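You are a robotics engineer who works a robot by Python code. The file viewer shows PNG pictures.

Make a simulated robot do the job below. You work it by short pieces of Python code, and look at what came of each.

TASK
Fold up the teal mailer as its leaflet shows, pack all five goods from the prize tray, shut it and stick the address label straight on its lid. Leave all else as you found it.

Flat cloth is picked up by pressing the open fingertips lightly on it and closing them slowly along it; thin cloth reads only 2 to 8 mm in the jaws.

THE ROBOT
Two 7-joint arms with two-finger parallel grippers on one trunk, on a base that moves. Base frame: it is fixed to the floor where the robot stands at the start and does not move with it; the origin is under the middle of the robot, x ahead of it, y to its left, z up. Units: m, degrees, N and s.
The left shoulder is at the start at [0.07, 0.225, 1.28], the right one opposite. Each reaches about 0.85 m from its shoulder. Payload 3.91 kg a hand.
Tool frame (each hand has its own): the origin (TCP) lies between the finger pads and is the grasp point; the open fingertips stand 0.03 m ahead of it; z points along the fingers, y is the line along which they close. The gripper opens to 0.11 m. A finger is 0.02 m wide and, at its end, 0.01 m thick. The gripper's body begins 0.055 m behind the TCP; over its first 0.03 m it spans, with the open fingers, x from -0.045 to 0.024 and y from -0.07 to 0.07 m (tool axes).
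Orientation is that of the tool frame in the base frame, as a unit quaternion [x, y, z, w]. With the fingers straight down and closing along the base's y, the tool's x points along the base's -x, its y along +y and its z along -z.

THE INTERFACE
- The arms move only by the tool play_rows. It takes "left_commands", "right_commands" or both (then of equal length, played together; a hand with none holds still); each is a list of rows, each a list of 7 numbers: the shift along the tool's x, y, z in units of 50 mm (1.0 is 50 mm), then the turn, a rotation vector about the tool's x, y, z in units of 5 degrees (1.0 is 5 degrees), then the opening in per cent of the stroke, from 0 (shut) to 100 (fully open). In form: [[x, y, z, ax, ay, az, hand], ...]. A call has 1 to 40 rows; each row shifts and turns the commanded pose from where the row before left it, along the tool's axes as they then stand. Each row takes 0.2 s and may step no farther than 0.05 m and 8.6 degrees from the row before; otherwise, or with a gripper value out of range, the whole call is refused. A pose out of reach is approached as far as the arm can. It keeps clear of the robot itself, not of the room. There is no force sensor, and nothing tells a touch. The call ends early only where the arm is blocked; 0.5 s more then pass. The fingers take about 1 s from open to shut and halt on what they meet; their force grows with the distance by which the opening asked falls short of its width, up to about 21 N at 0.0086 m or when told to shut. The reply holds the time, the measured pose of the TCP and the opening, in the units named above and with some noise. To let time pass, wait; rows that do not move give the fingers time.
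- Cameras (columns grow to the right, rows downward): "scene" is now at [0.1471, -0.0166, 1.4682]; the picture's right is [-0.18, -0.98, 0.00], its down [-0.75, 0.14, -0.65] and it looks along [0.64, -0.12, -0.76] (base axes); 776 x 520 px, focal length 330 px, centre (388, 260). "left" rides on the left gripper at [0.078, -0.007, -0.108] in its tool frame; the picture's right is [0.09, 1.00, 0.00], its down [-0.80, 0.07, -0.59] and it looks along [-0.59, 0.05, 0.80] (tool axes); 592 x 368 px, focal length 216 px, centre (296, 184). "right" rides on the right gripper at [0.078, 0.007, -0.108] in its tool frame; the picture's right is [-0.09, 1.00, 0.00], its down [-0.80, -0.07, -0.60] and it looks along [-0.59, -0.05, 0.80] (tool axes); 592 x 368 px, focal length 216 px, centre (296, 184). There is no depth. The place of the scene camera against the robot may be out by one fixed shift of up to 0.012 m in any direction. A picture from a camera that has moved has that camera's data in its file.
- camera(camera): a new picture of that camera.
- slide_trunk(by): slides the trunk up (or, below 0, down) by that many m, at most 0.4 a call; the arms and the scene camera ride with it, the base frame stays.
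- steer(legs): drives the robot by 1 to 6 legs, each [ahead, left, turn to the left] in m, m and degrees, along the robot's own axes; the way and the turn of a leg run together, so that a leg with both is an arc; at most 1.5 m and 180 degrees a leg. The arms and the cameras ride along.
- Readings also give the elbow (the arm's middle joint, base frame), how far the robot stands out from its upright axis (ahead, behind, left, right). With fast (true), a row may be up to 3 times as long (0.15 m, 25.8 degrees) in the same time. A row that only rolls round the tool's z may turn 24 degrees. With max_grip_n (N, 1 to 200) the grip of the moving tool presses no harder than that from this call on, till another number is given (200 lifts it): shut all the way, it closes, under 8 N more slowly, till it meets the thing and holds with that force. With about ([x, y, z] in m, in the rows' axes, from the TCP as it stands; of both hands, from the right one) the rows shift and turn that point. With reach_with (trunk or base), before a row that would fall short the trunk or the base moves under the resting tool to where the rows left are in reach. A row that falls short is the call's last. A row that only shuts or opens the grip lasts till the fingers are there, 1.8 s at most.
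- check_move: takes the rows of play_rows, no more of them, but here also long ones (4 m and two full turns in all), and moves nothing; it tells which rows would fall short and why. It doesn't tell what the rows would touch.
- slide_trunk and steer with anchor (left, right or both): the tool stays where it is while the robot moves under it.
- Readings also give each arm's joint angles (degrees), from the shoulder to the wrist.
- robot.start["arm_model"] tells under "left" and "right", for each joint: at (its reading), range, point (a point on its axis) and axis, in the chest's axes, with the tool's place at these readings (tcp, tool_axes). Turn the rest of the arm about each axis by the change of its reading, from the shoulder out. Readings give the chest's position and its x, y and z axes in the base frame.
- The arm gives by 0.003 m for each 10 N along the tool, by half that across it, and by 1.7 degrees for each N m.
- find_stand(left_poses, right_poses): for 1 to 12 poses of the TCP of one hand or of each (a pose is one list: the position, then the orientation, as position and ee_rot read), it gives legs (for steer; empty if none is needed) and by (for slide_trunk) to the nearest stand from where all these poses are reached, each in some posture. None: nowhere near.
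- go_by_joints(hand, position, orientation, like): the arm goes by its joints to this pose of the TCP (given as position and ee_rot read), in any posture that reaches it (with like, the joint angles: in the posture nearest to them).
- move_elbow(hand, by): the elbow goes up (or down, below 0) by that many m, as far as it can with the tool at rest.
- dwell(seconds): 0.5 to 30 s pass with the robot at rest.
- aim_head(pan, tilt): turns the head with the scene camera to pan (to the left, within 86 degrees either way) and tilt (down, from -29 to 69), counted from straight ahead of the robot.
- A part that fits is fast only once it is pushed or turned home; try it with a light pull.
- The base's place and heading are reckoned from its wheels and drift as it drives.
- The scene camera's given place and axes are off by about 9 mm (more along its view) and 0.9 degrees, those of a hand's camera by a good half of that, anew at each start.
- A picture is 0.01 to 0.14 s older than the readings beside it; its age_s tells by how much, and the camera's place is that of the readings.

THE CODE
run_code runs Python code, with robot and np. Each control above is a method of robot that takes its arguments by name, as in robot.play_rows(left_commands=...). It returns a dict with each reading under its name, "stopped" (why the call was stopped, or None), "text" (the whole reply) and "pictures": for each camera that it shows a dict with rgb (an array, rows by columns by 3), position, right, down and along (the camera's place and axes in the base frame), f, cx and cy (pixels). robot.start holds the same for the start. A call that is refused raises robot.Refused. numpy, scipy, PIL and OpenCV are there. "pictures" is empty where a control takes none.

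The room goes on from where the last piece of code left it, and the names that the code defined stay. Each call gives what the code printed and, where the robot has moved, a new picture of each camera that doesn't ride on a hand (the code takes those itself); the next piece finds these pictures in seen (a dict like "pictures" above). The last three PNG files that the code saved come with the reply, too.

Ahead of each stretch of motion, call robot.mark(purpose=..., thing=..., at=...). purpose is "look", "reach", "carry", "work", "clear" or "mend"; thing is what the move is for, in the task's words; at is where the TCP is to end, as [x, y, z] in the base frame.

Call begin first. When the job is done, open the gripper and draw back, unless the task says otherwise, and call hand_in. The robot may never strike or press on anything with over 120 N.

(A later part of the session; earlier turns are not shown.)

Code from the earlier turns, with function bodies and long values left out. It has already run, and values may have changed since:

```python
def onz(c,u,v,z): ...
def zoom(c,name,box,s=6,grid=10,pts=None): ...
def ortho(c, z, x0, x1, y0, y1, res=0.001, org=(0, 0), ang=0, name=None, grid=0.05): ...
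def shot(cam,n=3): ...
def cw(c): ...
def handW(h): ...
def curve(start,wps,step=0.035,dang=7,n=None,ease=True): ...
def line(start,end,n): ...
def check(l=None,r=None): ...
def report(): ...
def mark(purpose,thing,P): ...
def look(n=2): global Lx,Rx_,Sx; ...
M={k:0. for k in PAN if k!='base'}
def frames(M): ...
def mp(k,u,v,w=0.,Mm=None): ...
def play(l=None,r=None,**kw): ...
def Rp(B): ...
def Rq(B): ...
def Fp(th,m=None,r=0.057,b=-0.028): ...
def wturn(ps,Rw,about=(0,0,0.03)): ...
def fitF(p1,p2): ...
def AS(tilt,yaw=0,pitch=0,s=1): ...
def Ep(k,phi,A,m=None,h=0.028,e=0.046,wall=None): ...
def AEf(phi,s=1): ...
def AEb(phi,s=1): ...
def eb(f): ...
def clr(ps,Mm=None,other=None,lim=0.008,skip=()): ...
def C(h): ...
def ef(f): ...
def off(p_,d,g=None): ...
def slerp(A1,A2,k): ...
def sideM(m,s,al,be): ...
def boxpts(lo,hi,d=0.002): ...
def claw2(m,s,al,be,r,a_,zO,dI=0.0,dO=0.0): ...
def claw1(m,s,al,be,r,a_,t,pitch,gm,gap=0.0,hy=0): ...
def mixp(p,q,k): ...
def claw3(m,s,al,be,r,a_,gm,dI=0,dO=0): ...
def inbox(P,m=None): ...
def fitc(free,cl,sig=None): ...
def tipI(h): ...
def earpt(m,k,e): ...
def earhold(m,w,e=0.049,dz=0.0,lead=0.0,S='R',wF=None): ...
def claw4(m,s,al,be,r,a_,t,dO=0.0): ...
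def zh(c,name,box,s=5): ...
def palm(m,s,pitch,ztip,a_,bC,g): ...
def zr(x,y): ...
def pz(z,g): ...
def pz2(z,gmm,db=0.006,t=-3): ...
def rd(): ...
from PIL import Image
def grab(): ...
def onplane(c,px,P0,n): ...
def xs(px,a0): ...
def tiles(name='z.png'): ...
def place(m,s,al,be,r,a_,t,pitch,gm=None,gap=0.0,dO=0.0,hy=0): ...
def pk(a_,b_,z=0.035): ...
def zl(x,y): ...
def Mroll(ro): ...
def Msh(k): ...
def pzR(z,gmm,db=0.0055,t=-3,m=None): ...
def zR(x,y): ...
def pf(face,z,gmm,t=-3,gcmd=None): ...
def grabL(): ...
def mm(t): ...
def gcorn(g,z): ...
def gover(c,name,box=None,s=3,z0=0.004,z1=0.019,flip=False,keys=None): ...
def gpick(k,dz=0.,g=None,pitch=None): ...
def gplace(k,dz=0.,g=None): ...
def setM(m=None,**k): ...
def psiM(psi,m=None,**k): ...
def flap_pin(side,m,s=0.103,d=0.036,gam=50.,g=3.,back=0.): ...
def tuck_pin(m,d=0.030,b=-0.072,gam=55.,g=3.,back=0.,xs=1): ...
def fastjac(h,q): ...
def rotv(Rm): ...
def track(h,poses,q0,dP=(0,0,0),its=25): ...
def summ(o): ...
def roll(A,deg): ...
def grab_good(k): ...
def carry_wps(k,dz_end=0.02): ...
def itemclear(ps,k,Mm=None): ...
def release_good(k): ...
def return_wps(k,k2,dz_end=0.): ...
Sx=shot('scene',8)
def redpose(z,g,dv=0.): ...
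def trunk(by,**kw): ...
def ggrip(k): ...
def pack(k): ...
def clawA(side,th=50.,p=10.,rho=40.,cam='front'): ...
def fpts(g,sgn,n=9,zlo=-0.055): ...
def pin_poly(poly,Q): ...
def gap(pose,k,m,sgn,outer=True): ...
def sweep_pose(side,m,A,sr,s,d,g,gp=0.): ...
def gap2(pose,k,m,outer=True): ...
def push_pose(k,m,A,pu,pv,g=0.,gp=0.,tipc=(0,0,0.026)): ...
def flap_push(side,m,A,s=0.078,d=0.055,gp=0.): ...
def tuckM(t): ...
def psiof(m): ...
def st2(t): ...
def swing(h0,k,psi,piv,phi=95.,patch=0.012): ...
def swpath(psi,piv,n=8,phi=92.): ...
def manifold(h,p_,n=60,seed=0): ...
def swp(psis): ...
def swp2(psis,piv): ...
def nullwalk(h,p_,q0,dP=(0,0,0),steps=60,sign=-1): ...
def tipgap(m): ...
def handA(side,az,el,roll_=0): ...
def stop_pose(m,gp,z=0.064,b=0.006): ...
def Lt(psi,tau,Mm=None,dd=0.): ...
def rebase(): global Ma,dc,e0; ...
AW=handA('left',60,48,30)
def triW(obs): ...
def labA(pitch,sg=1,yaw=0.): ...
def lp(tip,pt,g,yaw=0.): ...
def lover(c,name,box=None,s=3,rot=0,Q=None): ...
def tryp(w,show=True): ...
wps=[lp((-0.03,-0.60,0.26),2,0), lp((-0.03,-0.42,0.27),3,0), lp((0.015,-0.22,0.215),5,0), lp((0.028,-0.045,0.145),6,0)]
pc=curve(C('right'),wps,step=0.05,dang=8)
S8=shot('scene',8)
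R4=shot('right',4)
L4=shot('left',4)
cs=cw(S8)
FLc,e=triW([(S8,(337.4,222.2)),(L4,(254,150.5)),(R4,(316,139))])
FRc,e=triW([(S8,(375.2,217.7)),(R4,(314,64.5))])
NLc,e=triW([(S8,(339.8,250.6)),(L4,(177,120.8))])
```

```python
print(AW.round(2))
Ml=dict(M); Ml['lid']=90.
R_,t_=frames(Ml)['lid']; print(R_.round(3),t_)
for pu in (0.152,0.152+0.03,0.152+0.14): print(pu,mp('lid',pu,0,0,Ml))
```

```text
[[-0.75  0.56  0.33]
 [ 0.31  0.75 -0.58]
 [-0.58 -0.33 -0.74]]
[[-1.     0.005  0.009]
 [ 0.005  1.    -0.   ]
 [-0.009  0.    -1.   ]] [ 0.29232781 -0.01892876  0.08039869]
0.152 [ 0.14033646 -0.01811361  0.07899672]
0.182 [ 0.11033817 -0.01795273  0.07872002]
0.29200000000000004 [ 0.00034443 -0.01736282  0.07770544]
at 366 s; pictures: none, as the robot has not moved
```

```python
ZL=0.0815
def dab(u,v,h,A,g=0.):
    Q=np.vstack([fpts(g,s_) for s_ in(1,-1)])@A.T
    zmin=Q[:,2].min(); low=Q[Q[:,2]<zmin+0.0025].mean(0)
    return (np.array([u-low[0],v-low[1],ZL+h-zmin]),A,float(g))
touch=lp((0.0325,-0.039,0.117),7,0,-0.3); put=lp((0.0262,-0.039,0.099),8,0,-0.3)
pr=curve(C('right'),[touch,put],step=0.012,dang=4)
print(len(pr)); clr(pr[-1:],Ml)
for nm,A in [('AW',AW),('a',handA('left',70,60,10)),('b',handA('left',80,60,0)),('c',handA('left',75,55,0))]:
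    hov=dab(0.100,-0.036,0.04,A); d1=dab(0.100,-0.041,-0.003,A); d2=dab(0.062,-0.041,-0.003,A); d3=dab(0.024,-0.041,-0.003,A)
    print(nm,d1[0].round(3)); clr([hov,d1,d2],Ml,put,skip=('lid',))
    print(check(l=curve(C('left'),[hov,d1,d2,d3])))
```

```text
5
AW [ 0.093 -0.032  0.108]
2 [('tip+', 'other tip-', 24), ('tip-', 'other tip-', 18), ('fin+', 'other tip-', 18), ('fin-', 'other tip-', 10), ('body', 'other body', 16)]
every row is in reach
a [ 0.098 -0.034  0.109]
2 [('tip-', 'other tip-', 21), ('fin-', 'other tip-', 14), ('body', 'other body', 22)]
every row is in reach
b [ 0.099 -0.034  0.108]
2 [('tip-', 'other tip-', 24), ('fin-', 'other tip-', 17)]
every row is in reach
c [ 0.098 -0.032  0.108]
2 [('tip-', 'other tip+', 23), ('fin-', 'other tip-', 15)]
every row is in reach
at 366 s; pictures: scene
```

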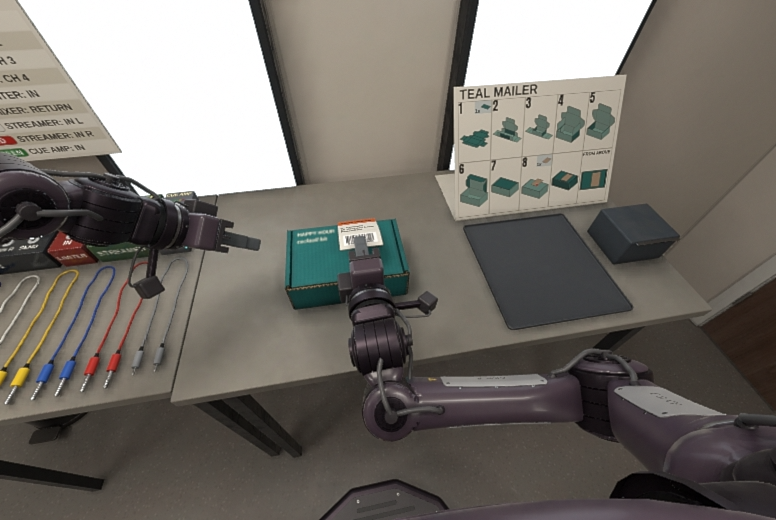

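```python
AP=handA('left',80,60,0)
hov=dab(0.100,-0.012,0.032,AP)
pl=curve(C('left'),[hov],step=0.035,dang=7)
n=max(len(pl),9)
pl=curve(C('left'),[hov],n=n); pr=curve(C('right'),[touch,put],step=0.012,dang=4,n=n)
print(n,check(l=pl,r=pr))
mark('carry','address label',put[0])
ok=play(l=pl,r=pr)
look(3)
Image.fromarray(np.clip(Rx_['rgb'],0,255).astype(np.uint8)).resize((1184,736),Image.BICUBIC).rotate(-90,expand=True).save('r.png')
Image.fromarray(np.clip(Lx['rgb'],0,255).astype(np.uint8)).resize((1184,736),Image.BICUBIC).save('l.png')
ortho(cw(Sx),0.082,-0.04,0.17,-0.16,0.12,0.00025,name='a.png',grid=0.02)
```

```text
9 every row is in reach
left TCP [ 0.0974 -0.0081  0.1434] err mm [-1.4 -3.2 -0. ] deg [-0.1 -0.  -0. ] open 0.0 q [94.7, 18.8, -100.8, 66.3, -56.0, 22.6, 64.4]
right TCP [-0.0038 -0.0388  0.1021] err mm [-0.3  0.1 -1.1] deg [-0.   0.   0.2] open 0.0003 q [16.3, 18.5, -70.8, 104.6, 69.9, -28.8, -84.9]
at 369 s; pictures: scene, r.png, l.png, a.png
```

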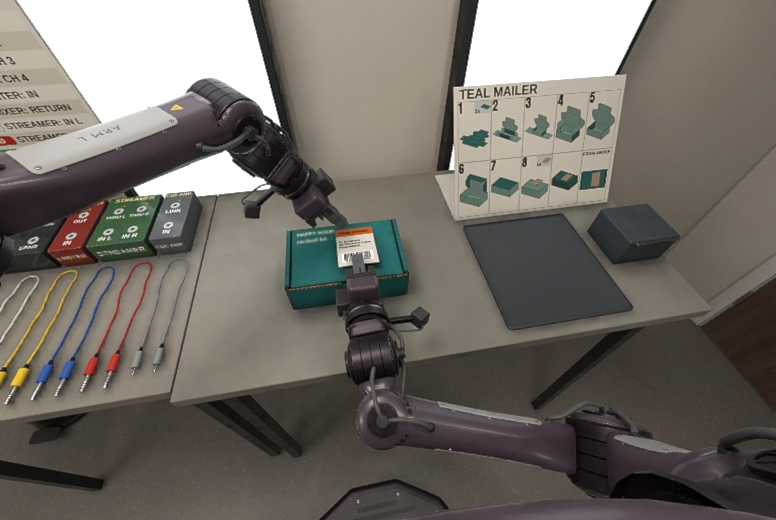

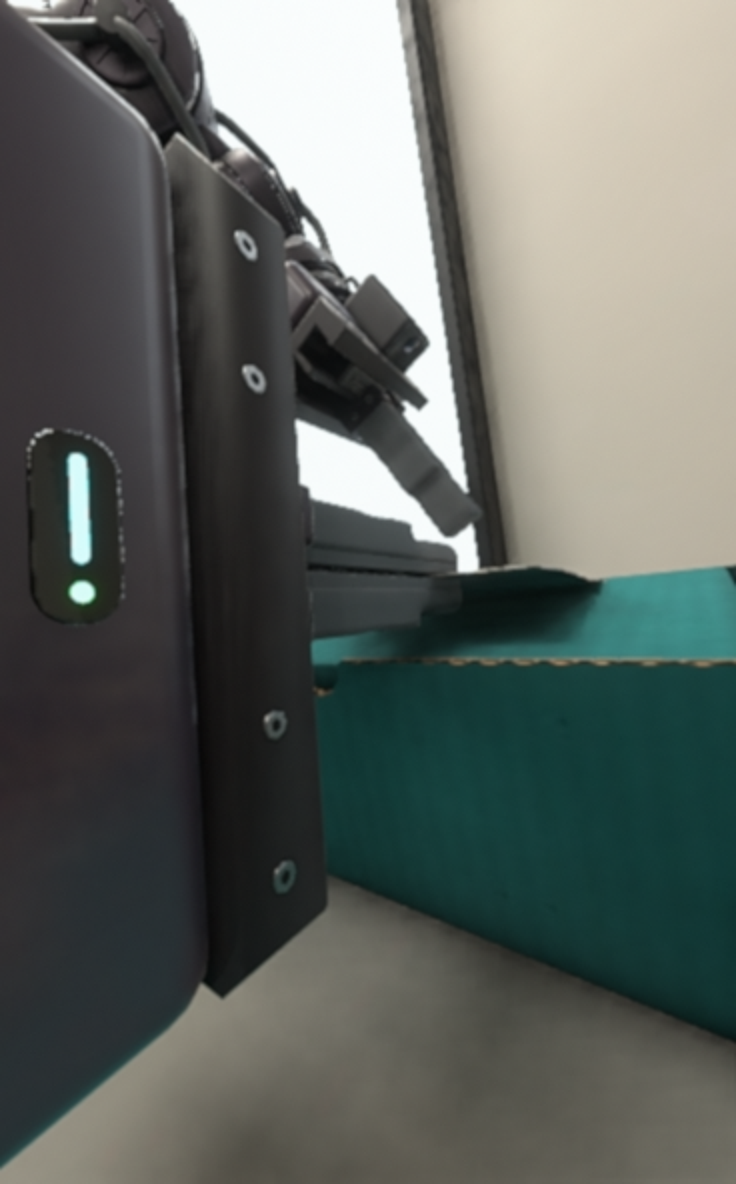

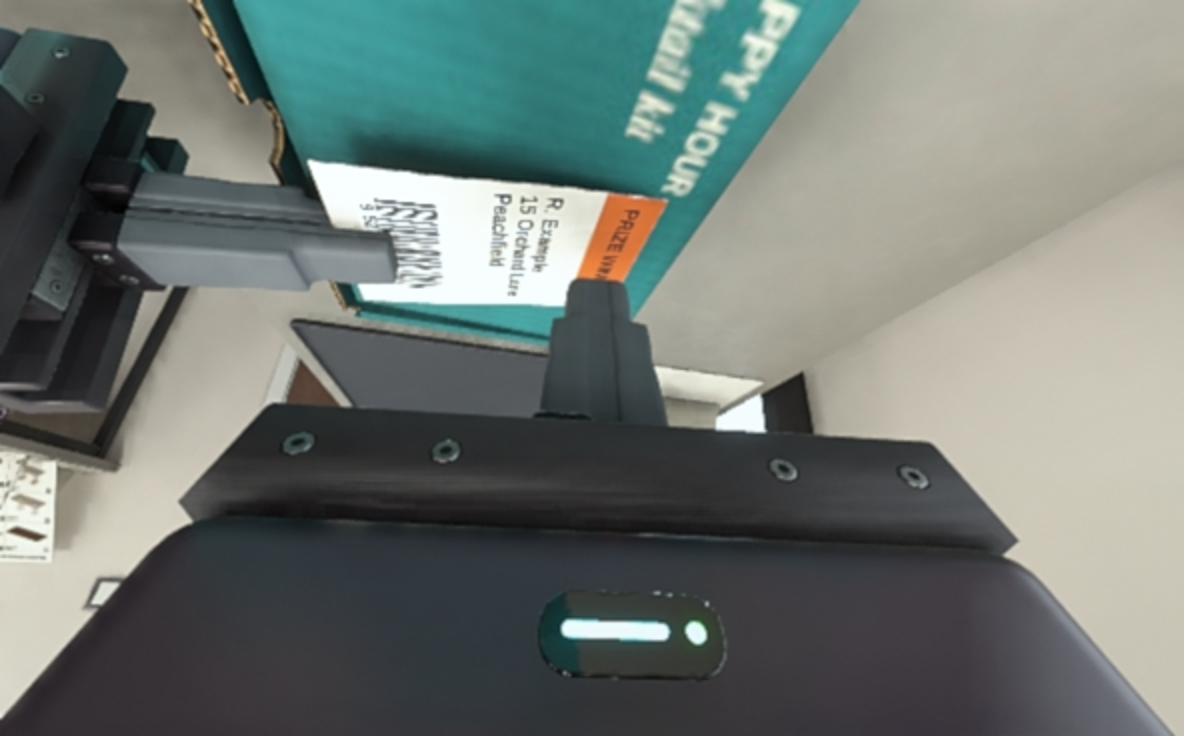

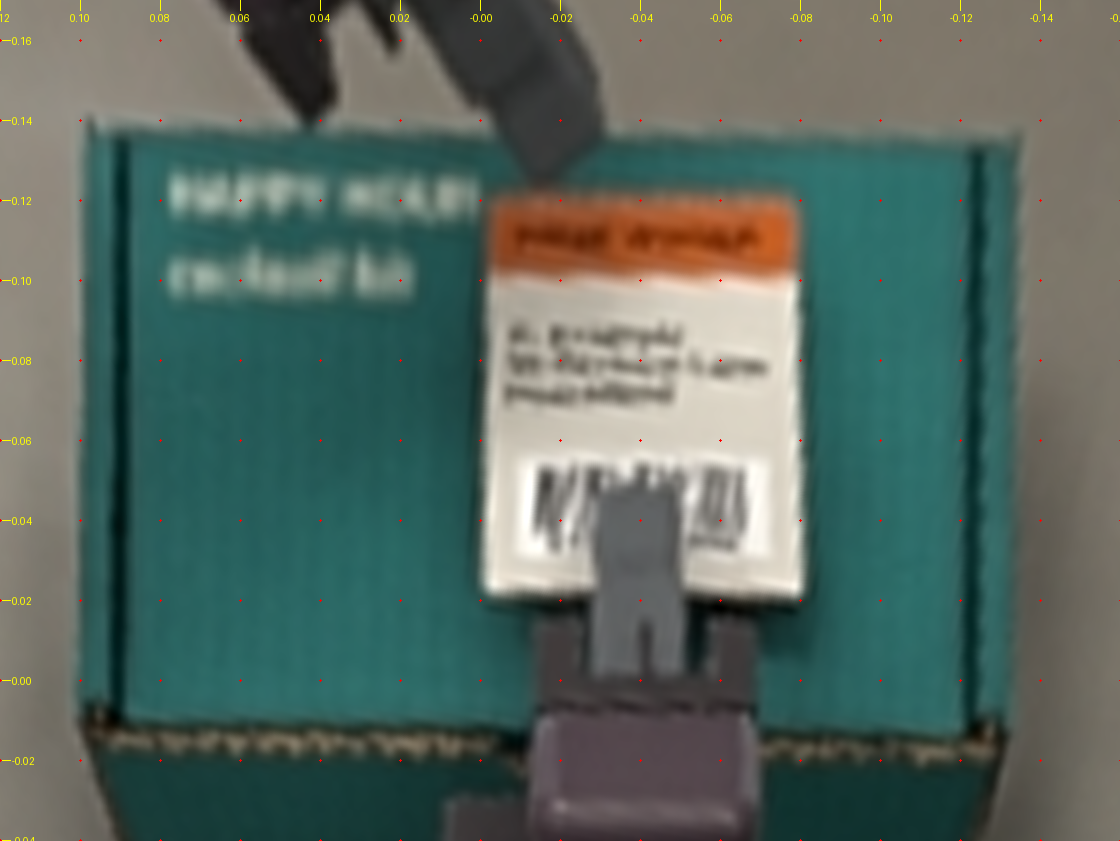

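```python
pre=dab(0.105,-0.038,0.008,AP); d1=dab(0.105,-0.039,-0.0035,AP)
pl=curve(C('left'),[pre],step=0.02)+line(pre,d1,3)+[d1]
mark('work','address label',d1[0])
ok=play(l=pl)
look(3)
Image.fromarray(np.clip(Rx_['rgb'],0,255).astype(np.uint8)).resize((1776,1104),Image.BICUBIC).rotate(-90,expand=True).crop((400,600,1104,1150)).resize((1408,1100),Image.BICUBIC).save('r.png')
Image.fromarray(np.clip(Lx['rgb'],0,255).astype(np.uint8)).resize((1184,736),Image.BICUBIC).save('l.png')
ortho(cw(Sx),0.082,-0.04,0.17,-0.16,0.12,0.00025,name='a.png',grid=0.02)
```

```text
left TCP [ 0.1015 -0.034   0.1113] err mm [-2.3 -2.   3.3] deg [-0.4 -0.2 -0.1] open 0.0 q [91.0, 13.4, -101.7, 60.5, -53.3, 21.6, 63.7]
right TCP [-0.0037 -0.0389  0.1021] err mm [-0.2 -0.  -1.1] deg [-0.1  0.   0.1] open 0.0003 q [16.3, 18.5, -70.7, 104.4, 69.8, -29.0, -84.7]
at 371 s; pictures: scene, r.png, l.png, a.png
```

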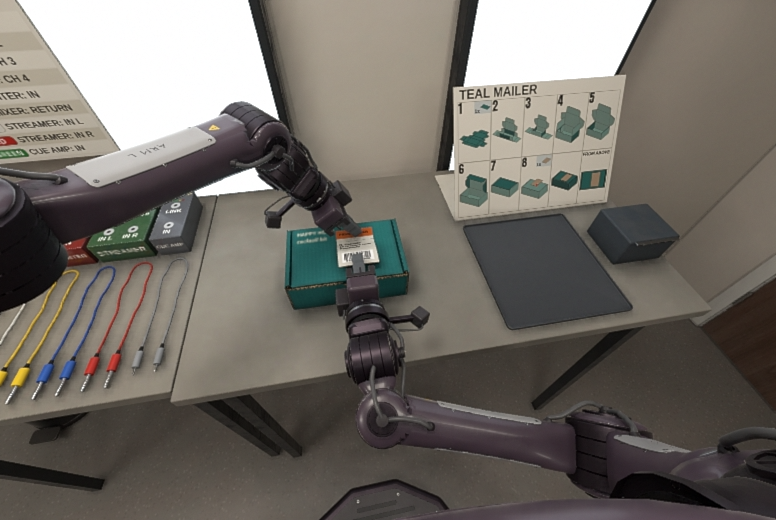

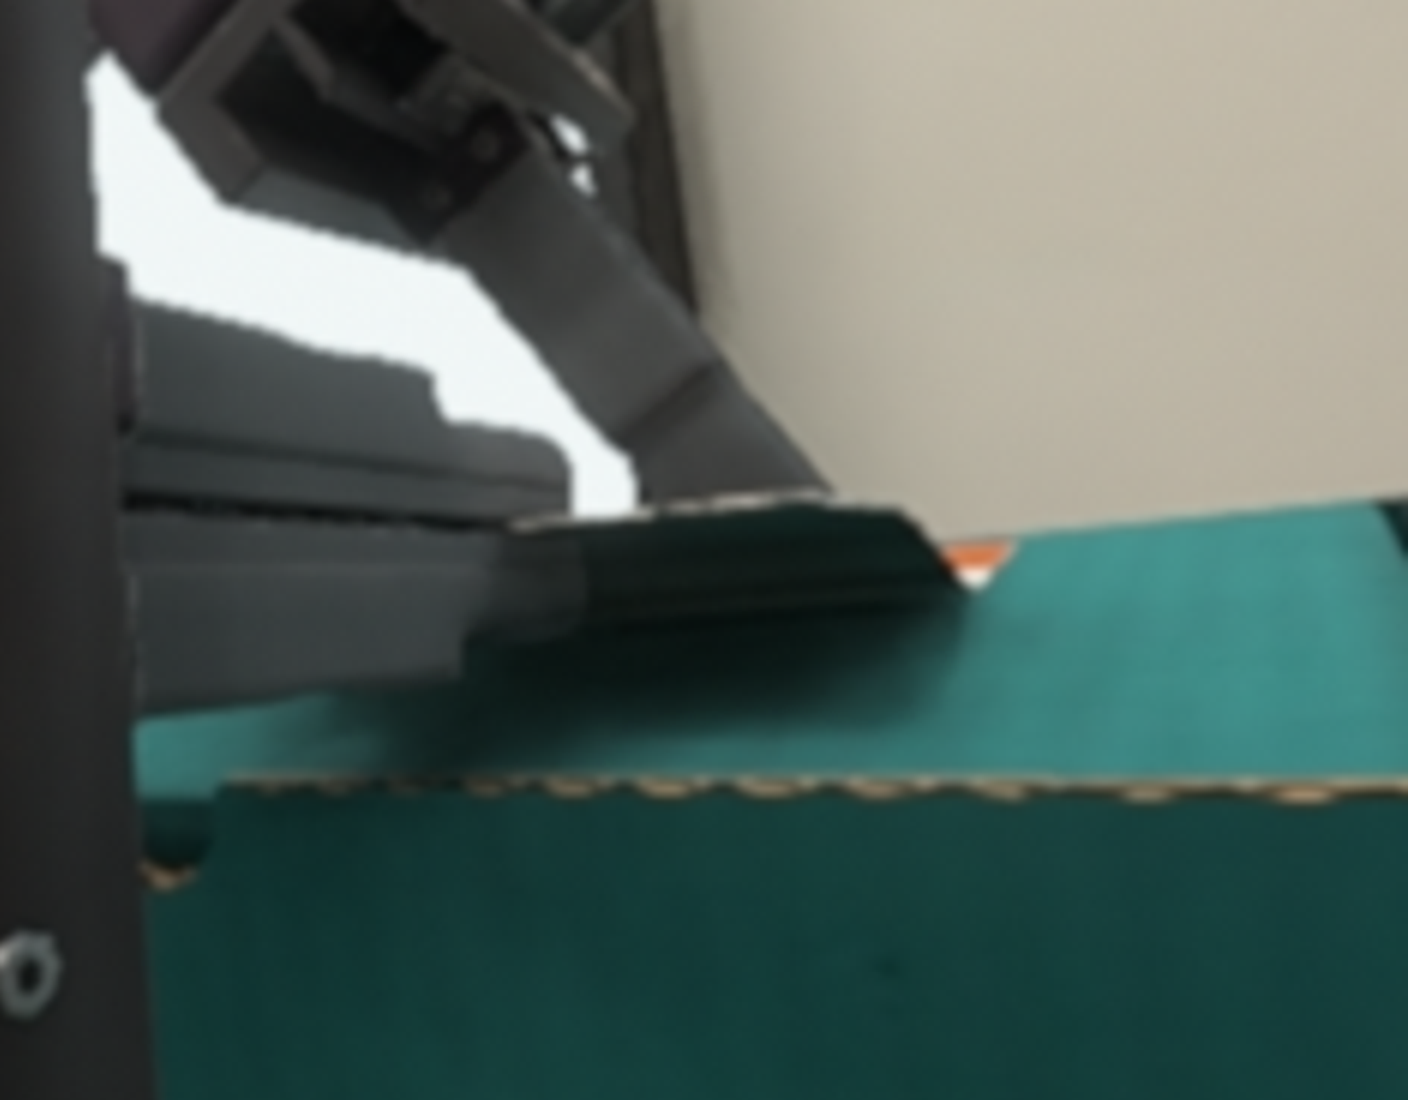

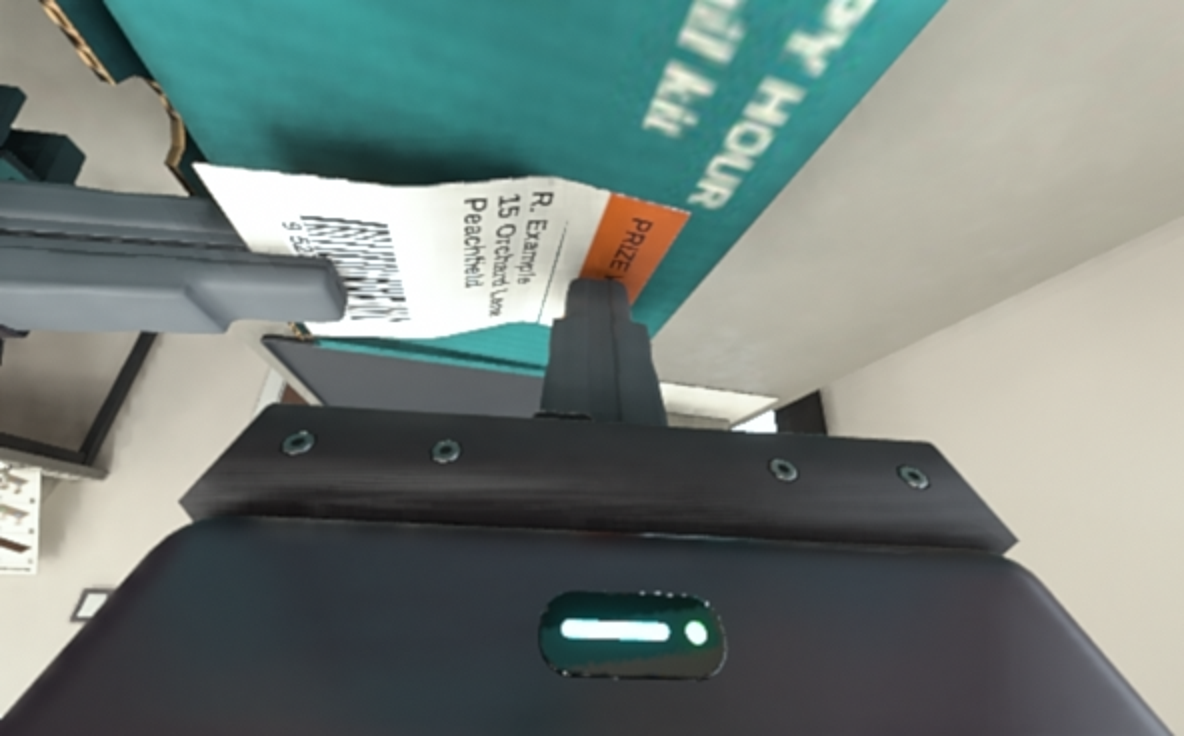

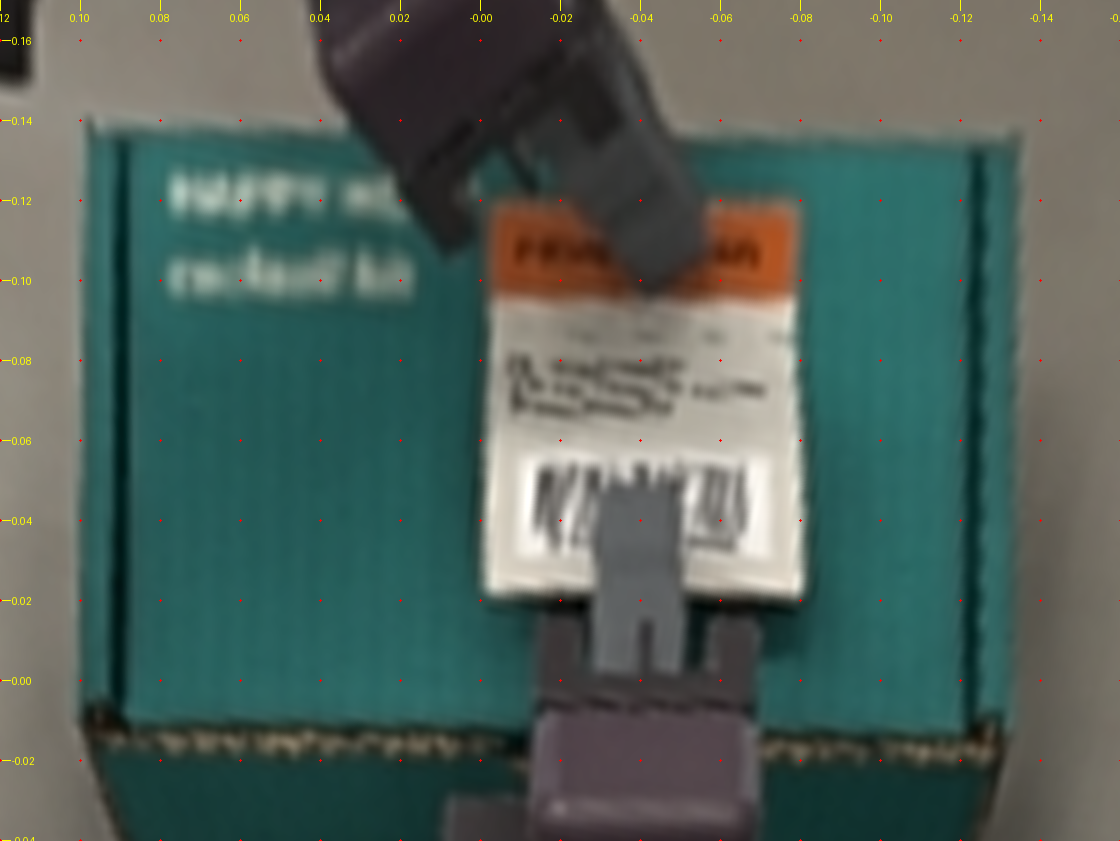

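```python
o1=lp((0.0262,-0.039,0.101),8,6,-0.3); o2=lp((-0.005,-0.039,0.1025),8,6,-0.3); o3=lp((-0.045,-0.045,0.108),8,6,-0.3)
pr=[o1,o1,o1]+curve(o1,[o2,o3],step=0.02)
print(check(r=pr))
mark('clear','address label',o3[0])
ok=play(r=pr)
look(3)
Image.fromarray(np.clip(Rx_['rgb'],0,255).astype(np.uint8)).resize((1776,1104),Image.BICUBIC).rotate(-90,expand=True).crop((400,600,1104,1150)).resize((1408,1100),Image.BICUBIC).save('r.png')
Image.fromarray(np.clip(Lx['rgb'],0,255).astype(np.uint8)).resize((1184,736),Image.BICUBIC).save('l.png')
ortho(cw(Sx),0.082,-0.04,0.17,-0.16,0.12,0.00025,name='a.png',grid=0.02)
```

```text
every row is in reach
left TCP [ 0.1016 -0.034   0.1112] err mm [-2.2 -2.   3.2] deg [-0.4 -0.2 -0.1] open 0.0 q [91.0, 13.2, -101.8, 60.0, -53.3, 21.9, 63.6]
right TCP [-0.0772 -0.0448  0.11  ] err mm [-2.5  0.1 -2.2] deg [-0.   0.2  0.2] open 0.0061 q [-1.2, 16.9, -65.7, 116.2, 69.6, -17.1, -97.6]
at 373 s; pictures: scene, r.png, l.png, a.png
```

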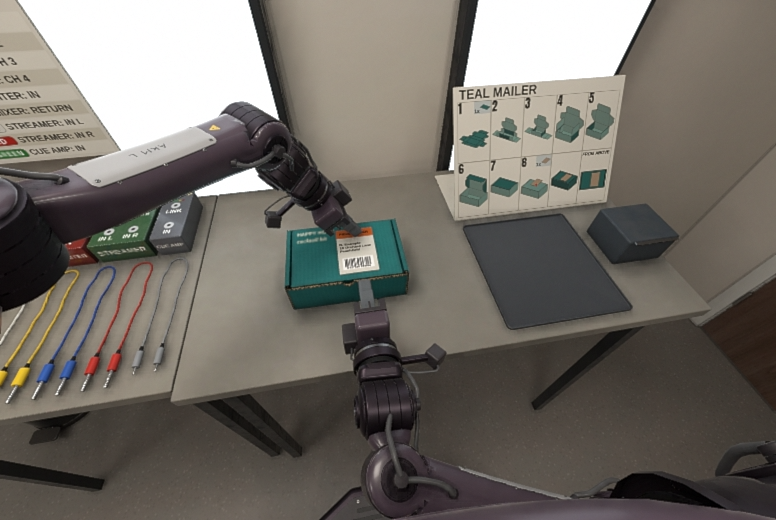

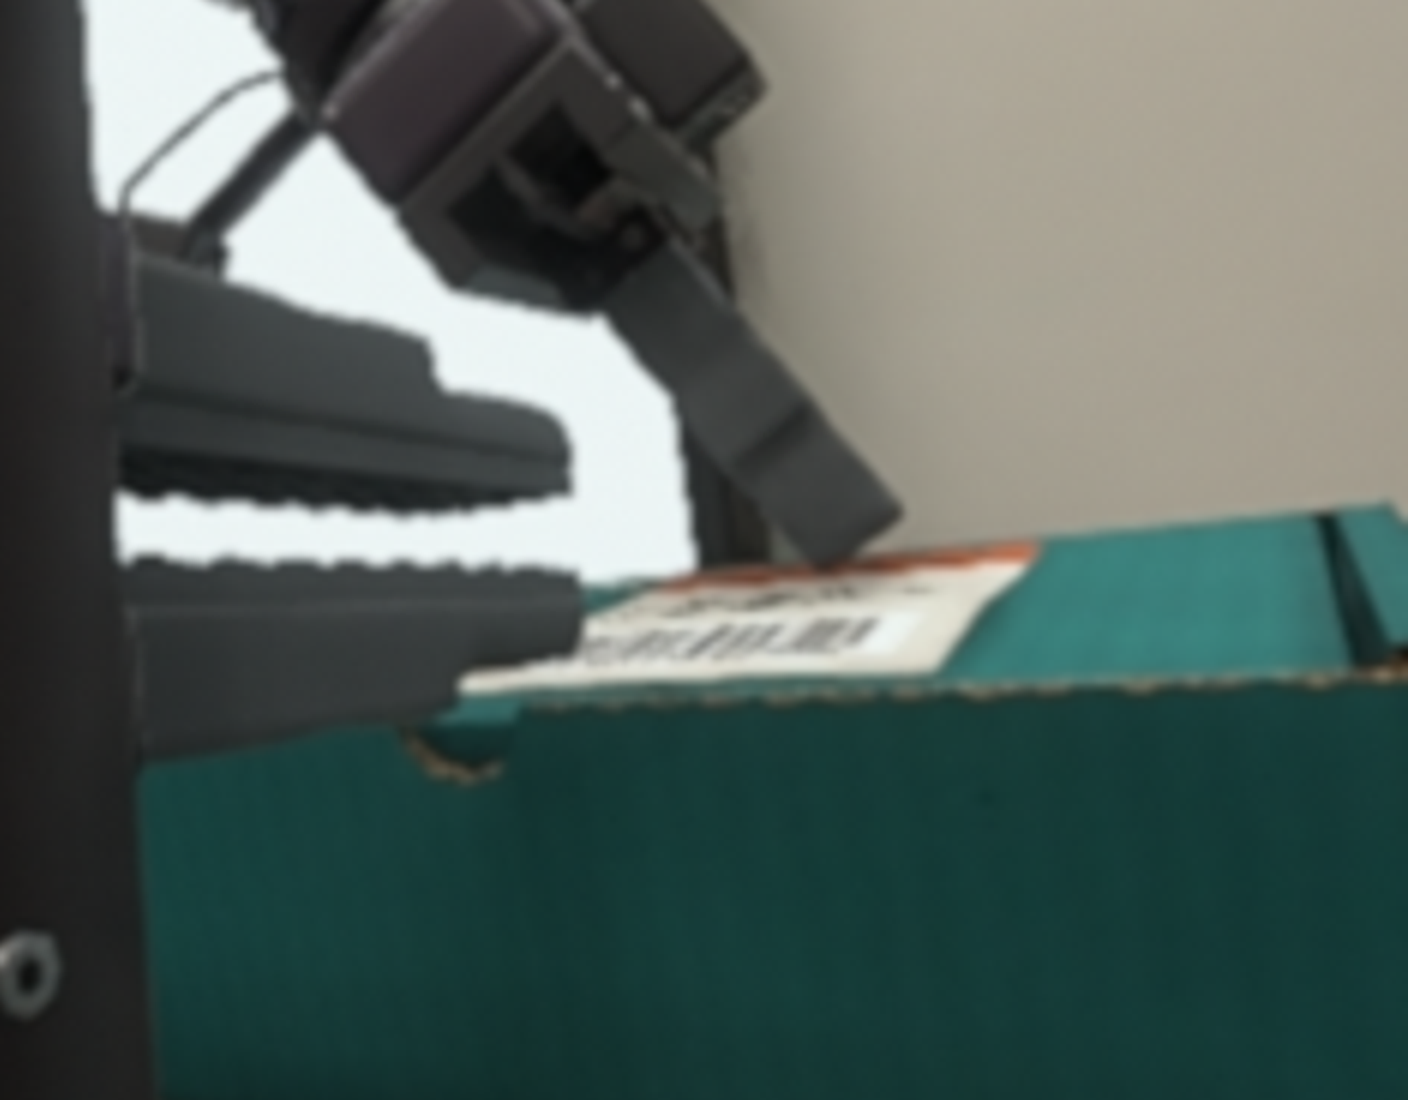

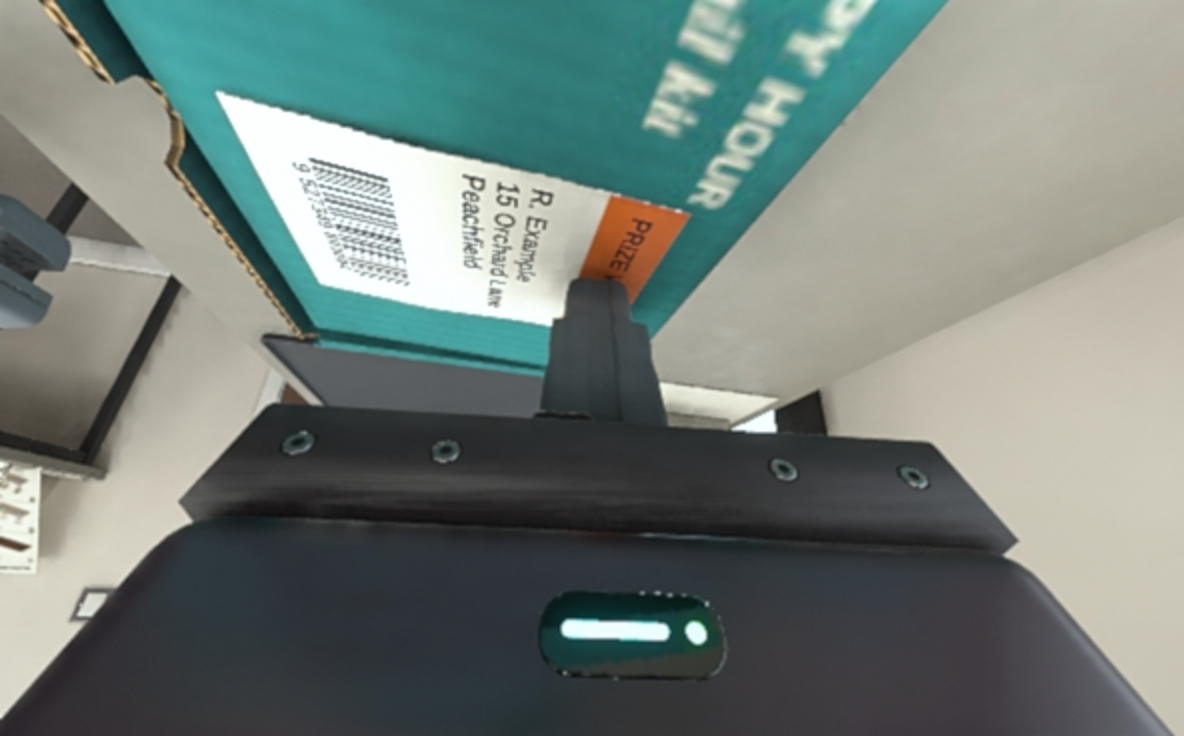

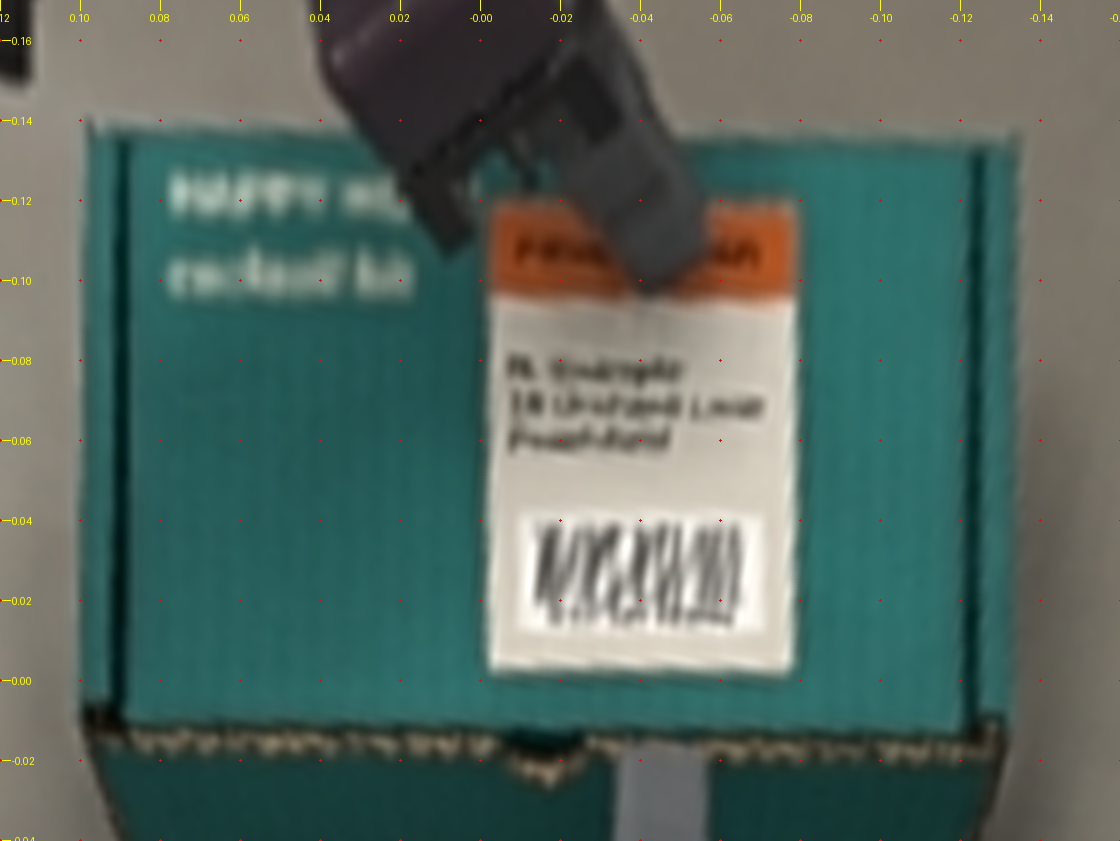

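```python
pl=[]; prev=C('left'); up=0.105
for u_ in (0.076,0.048,0.019):
    a=dab(up,-0.039,0.006,AP); b=dab((up+u_)/2,-0.039,0.010,AP); c_=dab(u_,-0.039,0.005,AP); d=dab(u_,-0.039,-0.0045,AP)
    pl+=[a,b,c_,mixp(c_,d,0.6),d,d,d]; up=u_
clr(pl,Ml,C('right'),skip=('lid',),lim=0.004)
print(check(l=pl))
mark('work','address label',pl[-1][0])
for i in range(3):
    ok=play(l=pl[7*i:7*i+7])
    if not ok: break
look(3)
Image.fromarray(np.clip(Rx_['rgb'],0,255).astype(np.uint8)).resize((1776,1104),Image.BICUBIC).rotate(-90,expand=True).crop((400,600,1104,1150)).resize((1408,1100),Image.BICUBIC).save('r.png')
Image.fromarray(np.clip(Lx['rgb'],0,255).astype(np.uint8)).resize((1184,736),Image.BICUBIC).save('l.png')
ortho(cw(Sx),0.082,-0.04,0.17,-0.16,0.12,0.00025,name='a.png',grid=0.02)
```

```text
every row is in reach
left TCP [ 0.0735 -0.0341  0.1104] err mm [-1.3 -2.1  3.4] deg [-0.5 -0.4 -0.1] open 0.0 q [90.1, 18.4, -99.2, 70.5, -53.4, 16.3, 66.5]
right TCP [-0.0771 -0.0447  0.1099] err mm [-2.4  0.1 -2.3] deg [-0.   0.2  0.2] open 0.0061 q [-1.3, 16.9, -65.7, 116.3, 69.6, -17.1, -97.6]
left TCP [ 0.0445 -0.0344  0.1102] err mm [-2.2 -2.5  3.2] deg [-0.5 -0.1 -0.1] open 0.0 q [89.8, 22.0, -98.9, 78.8, -52.7, 12.9, 70.0]
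right TCP [-0.0773 -0.0446  0.1099] err mm [-2.6  0.3 -2.3] deg [-0.   0.2  0.2] open 0.0061 q [-1.2, 16.9, -65.7, 116.0, 69.5, -17.0, -97.3]
left TCP [ 0.0158 -0.0339  0.1093] err mm [-2.  -2.   2.3] deg [-0.4 -0.2  0.1] open 0.0 q [88.8, 25.6, -97.5, 87.0, -53.0, 8.6, 73.0]
right TCP [-0.077  -0.0445  0.1098] err mm [-2.3  0.4 -2.4] deg [-0.   0.2  0.2] open 0.0061 q [-1.3, 16.9, -65.8, 116.1, 69.5, -17.0, -97.4]
at 378 s; pictures: scene, r.png, l.png, a.png
```

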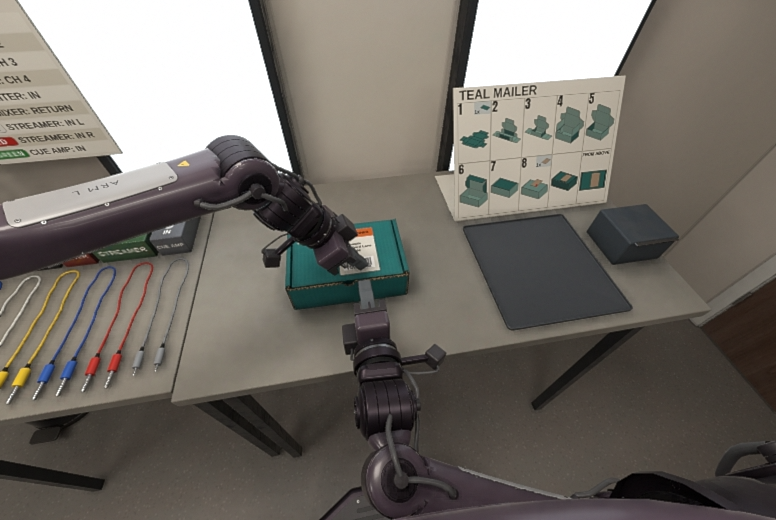

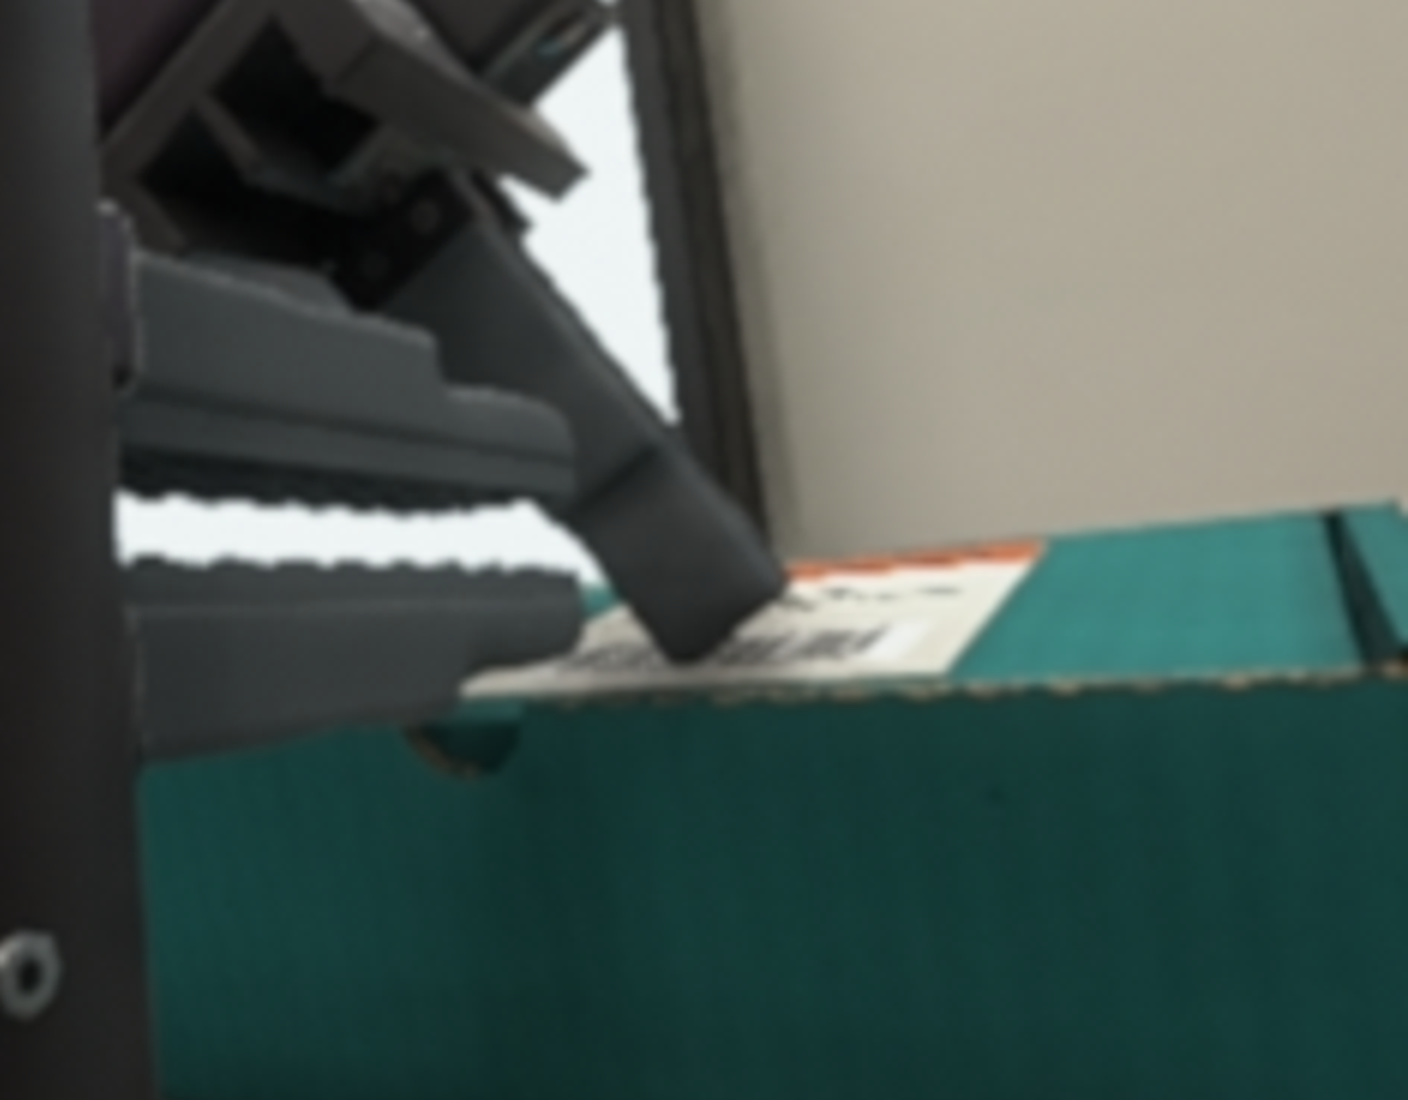

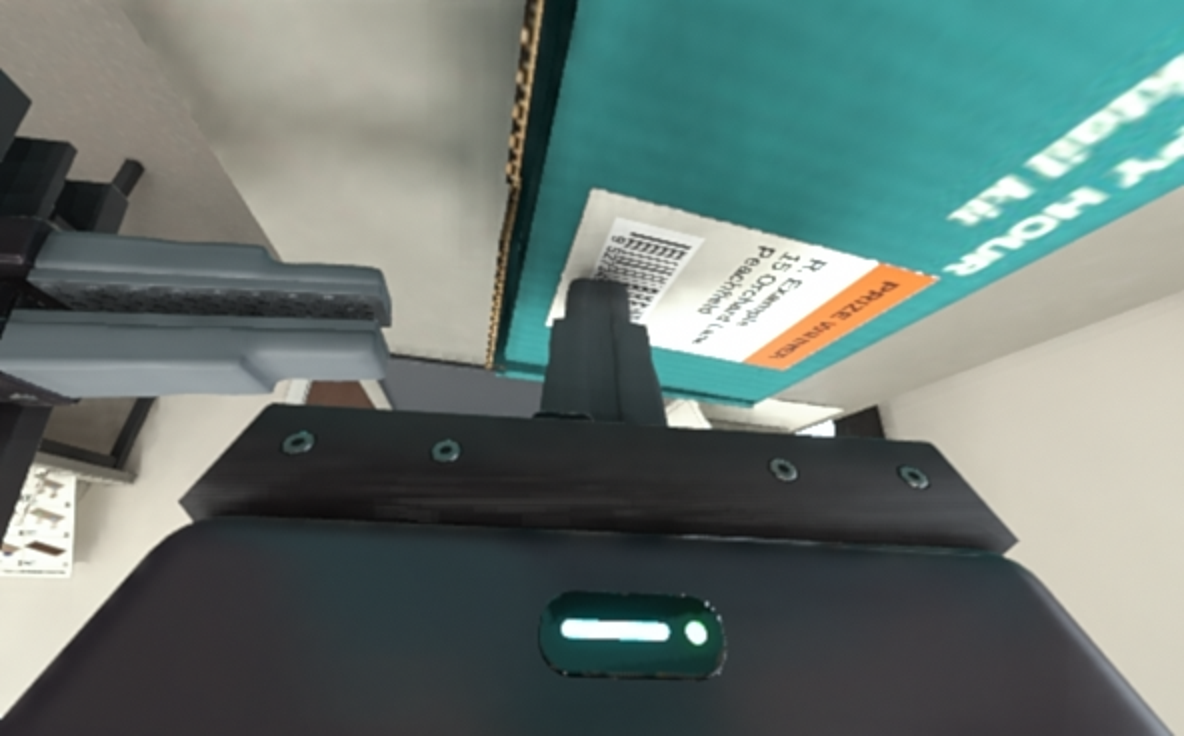

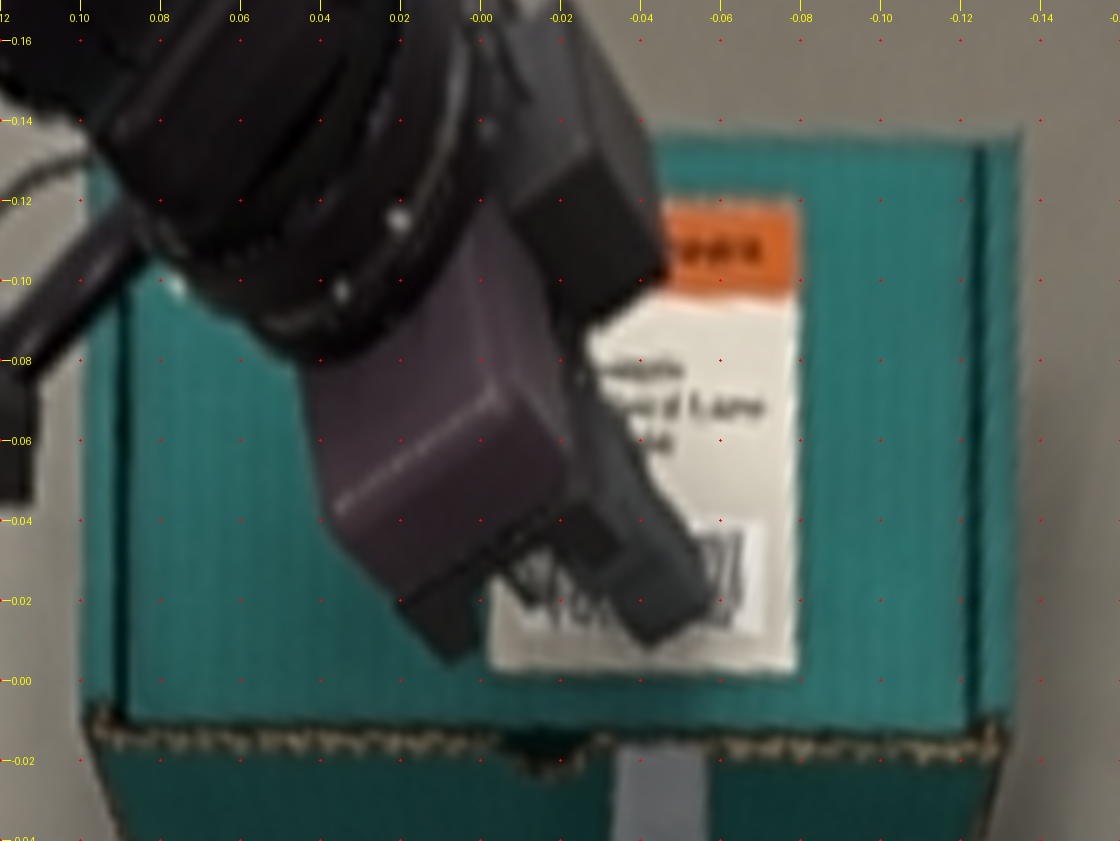

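```python
a=dab(0.019,-0.039,0.012,AP); b=dab(0.022,-0.005,0.055,AP); b=(b[0],b[1],30.)
pl=curve(C('left'),[a,b],step=0.025)
print(check(l=pl))
mark('clear','address label',b[0])
ok=play(l=pl)
look(4)
Image.fromarray(np.clip(Rx_['rgb'],0,255).astype(np.uint8)).resize((1776,1104),Image.BICUBIC).rotate(-90,expand=True).crop((400,600,1104,1150)).resize((1408,1100),Image.BICUBIC).save('r.png')
Image.fromarray(np.clip(Lx['rgb'],0,255).astype(np.uint8)).resize((1184,736),Image.BICUBIC).save('l.png')
ortho(cw(Lx),0.081,-0.04,0.17,-0.16,0.12,0.00025,name='a.png',grid=0.02)
```

```text
every row is in reach
left TCP [0.0192 0.0019 0.1659] err mm [-1.5 -0.2 -0.6] deg [-0.3 -0.2  0.1] open 0.033 q [95.5, 31.5, -95.7, 91.2, -57.9, 14.1, 74.0]
right TCP [-0.0755 -0.0437  0.1094] err mm [-0.8  1.1 -2.7] deg [-0.1  0.2  0.2] open 0.0061 q [-1.3, 16.9, -65.8, 116.3, 69.6, -17.0, -97.6]
at 379 s; pictures: scene, r.png, l.png, a.png
```

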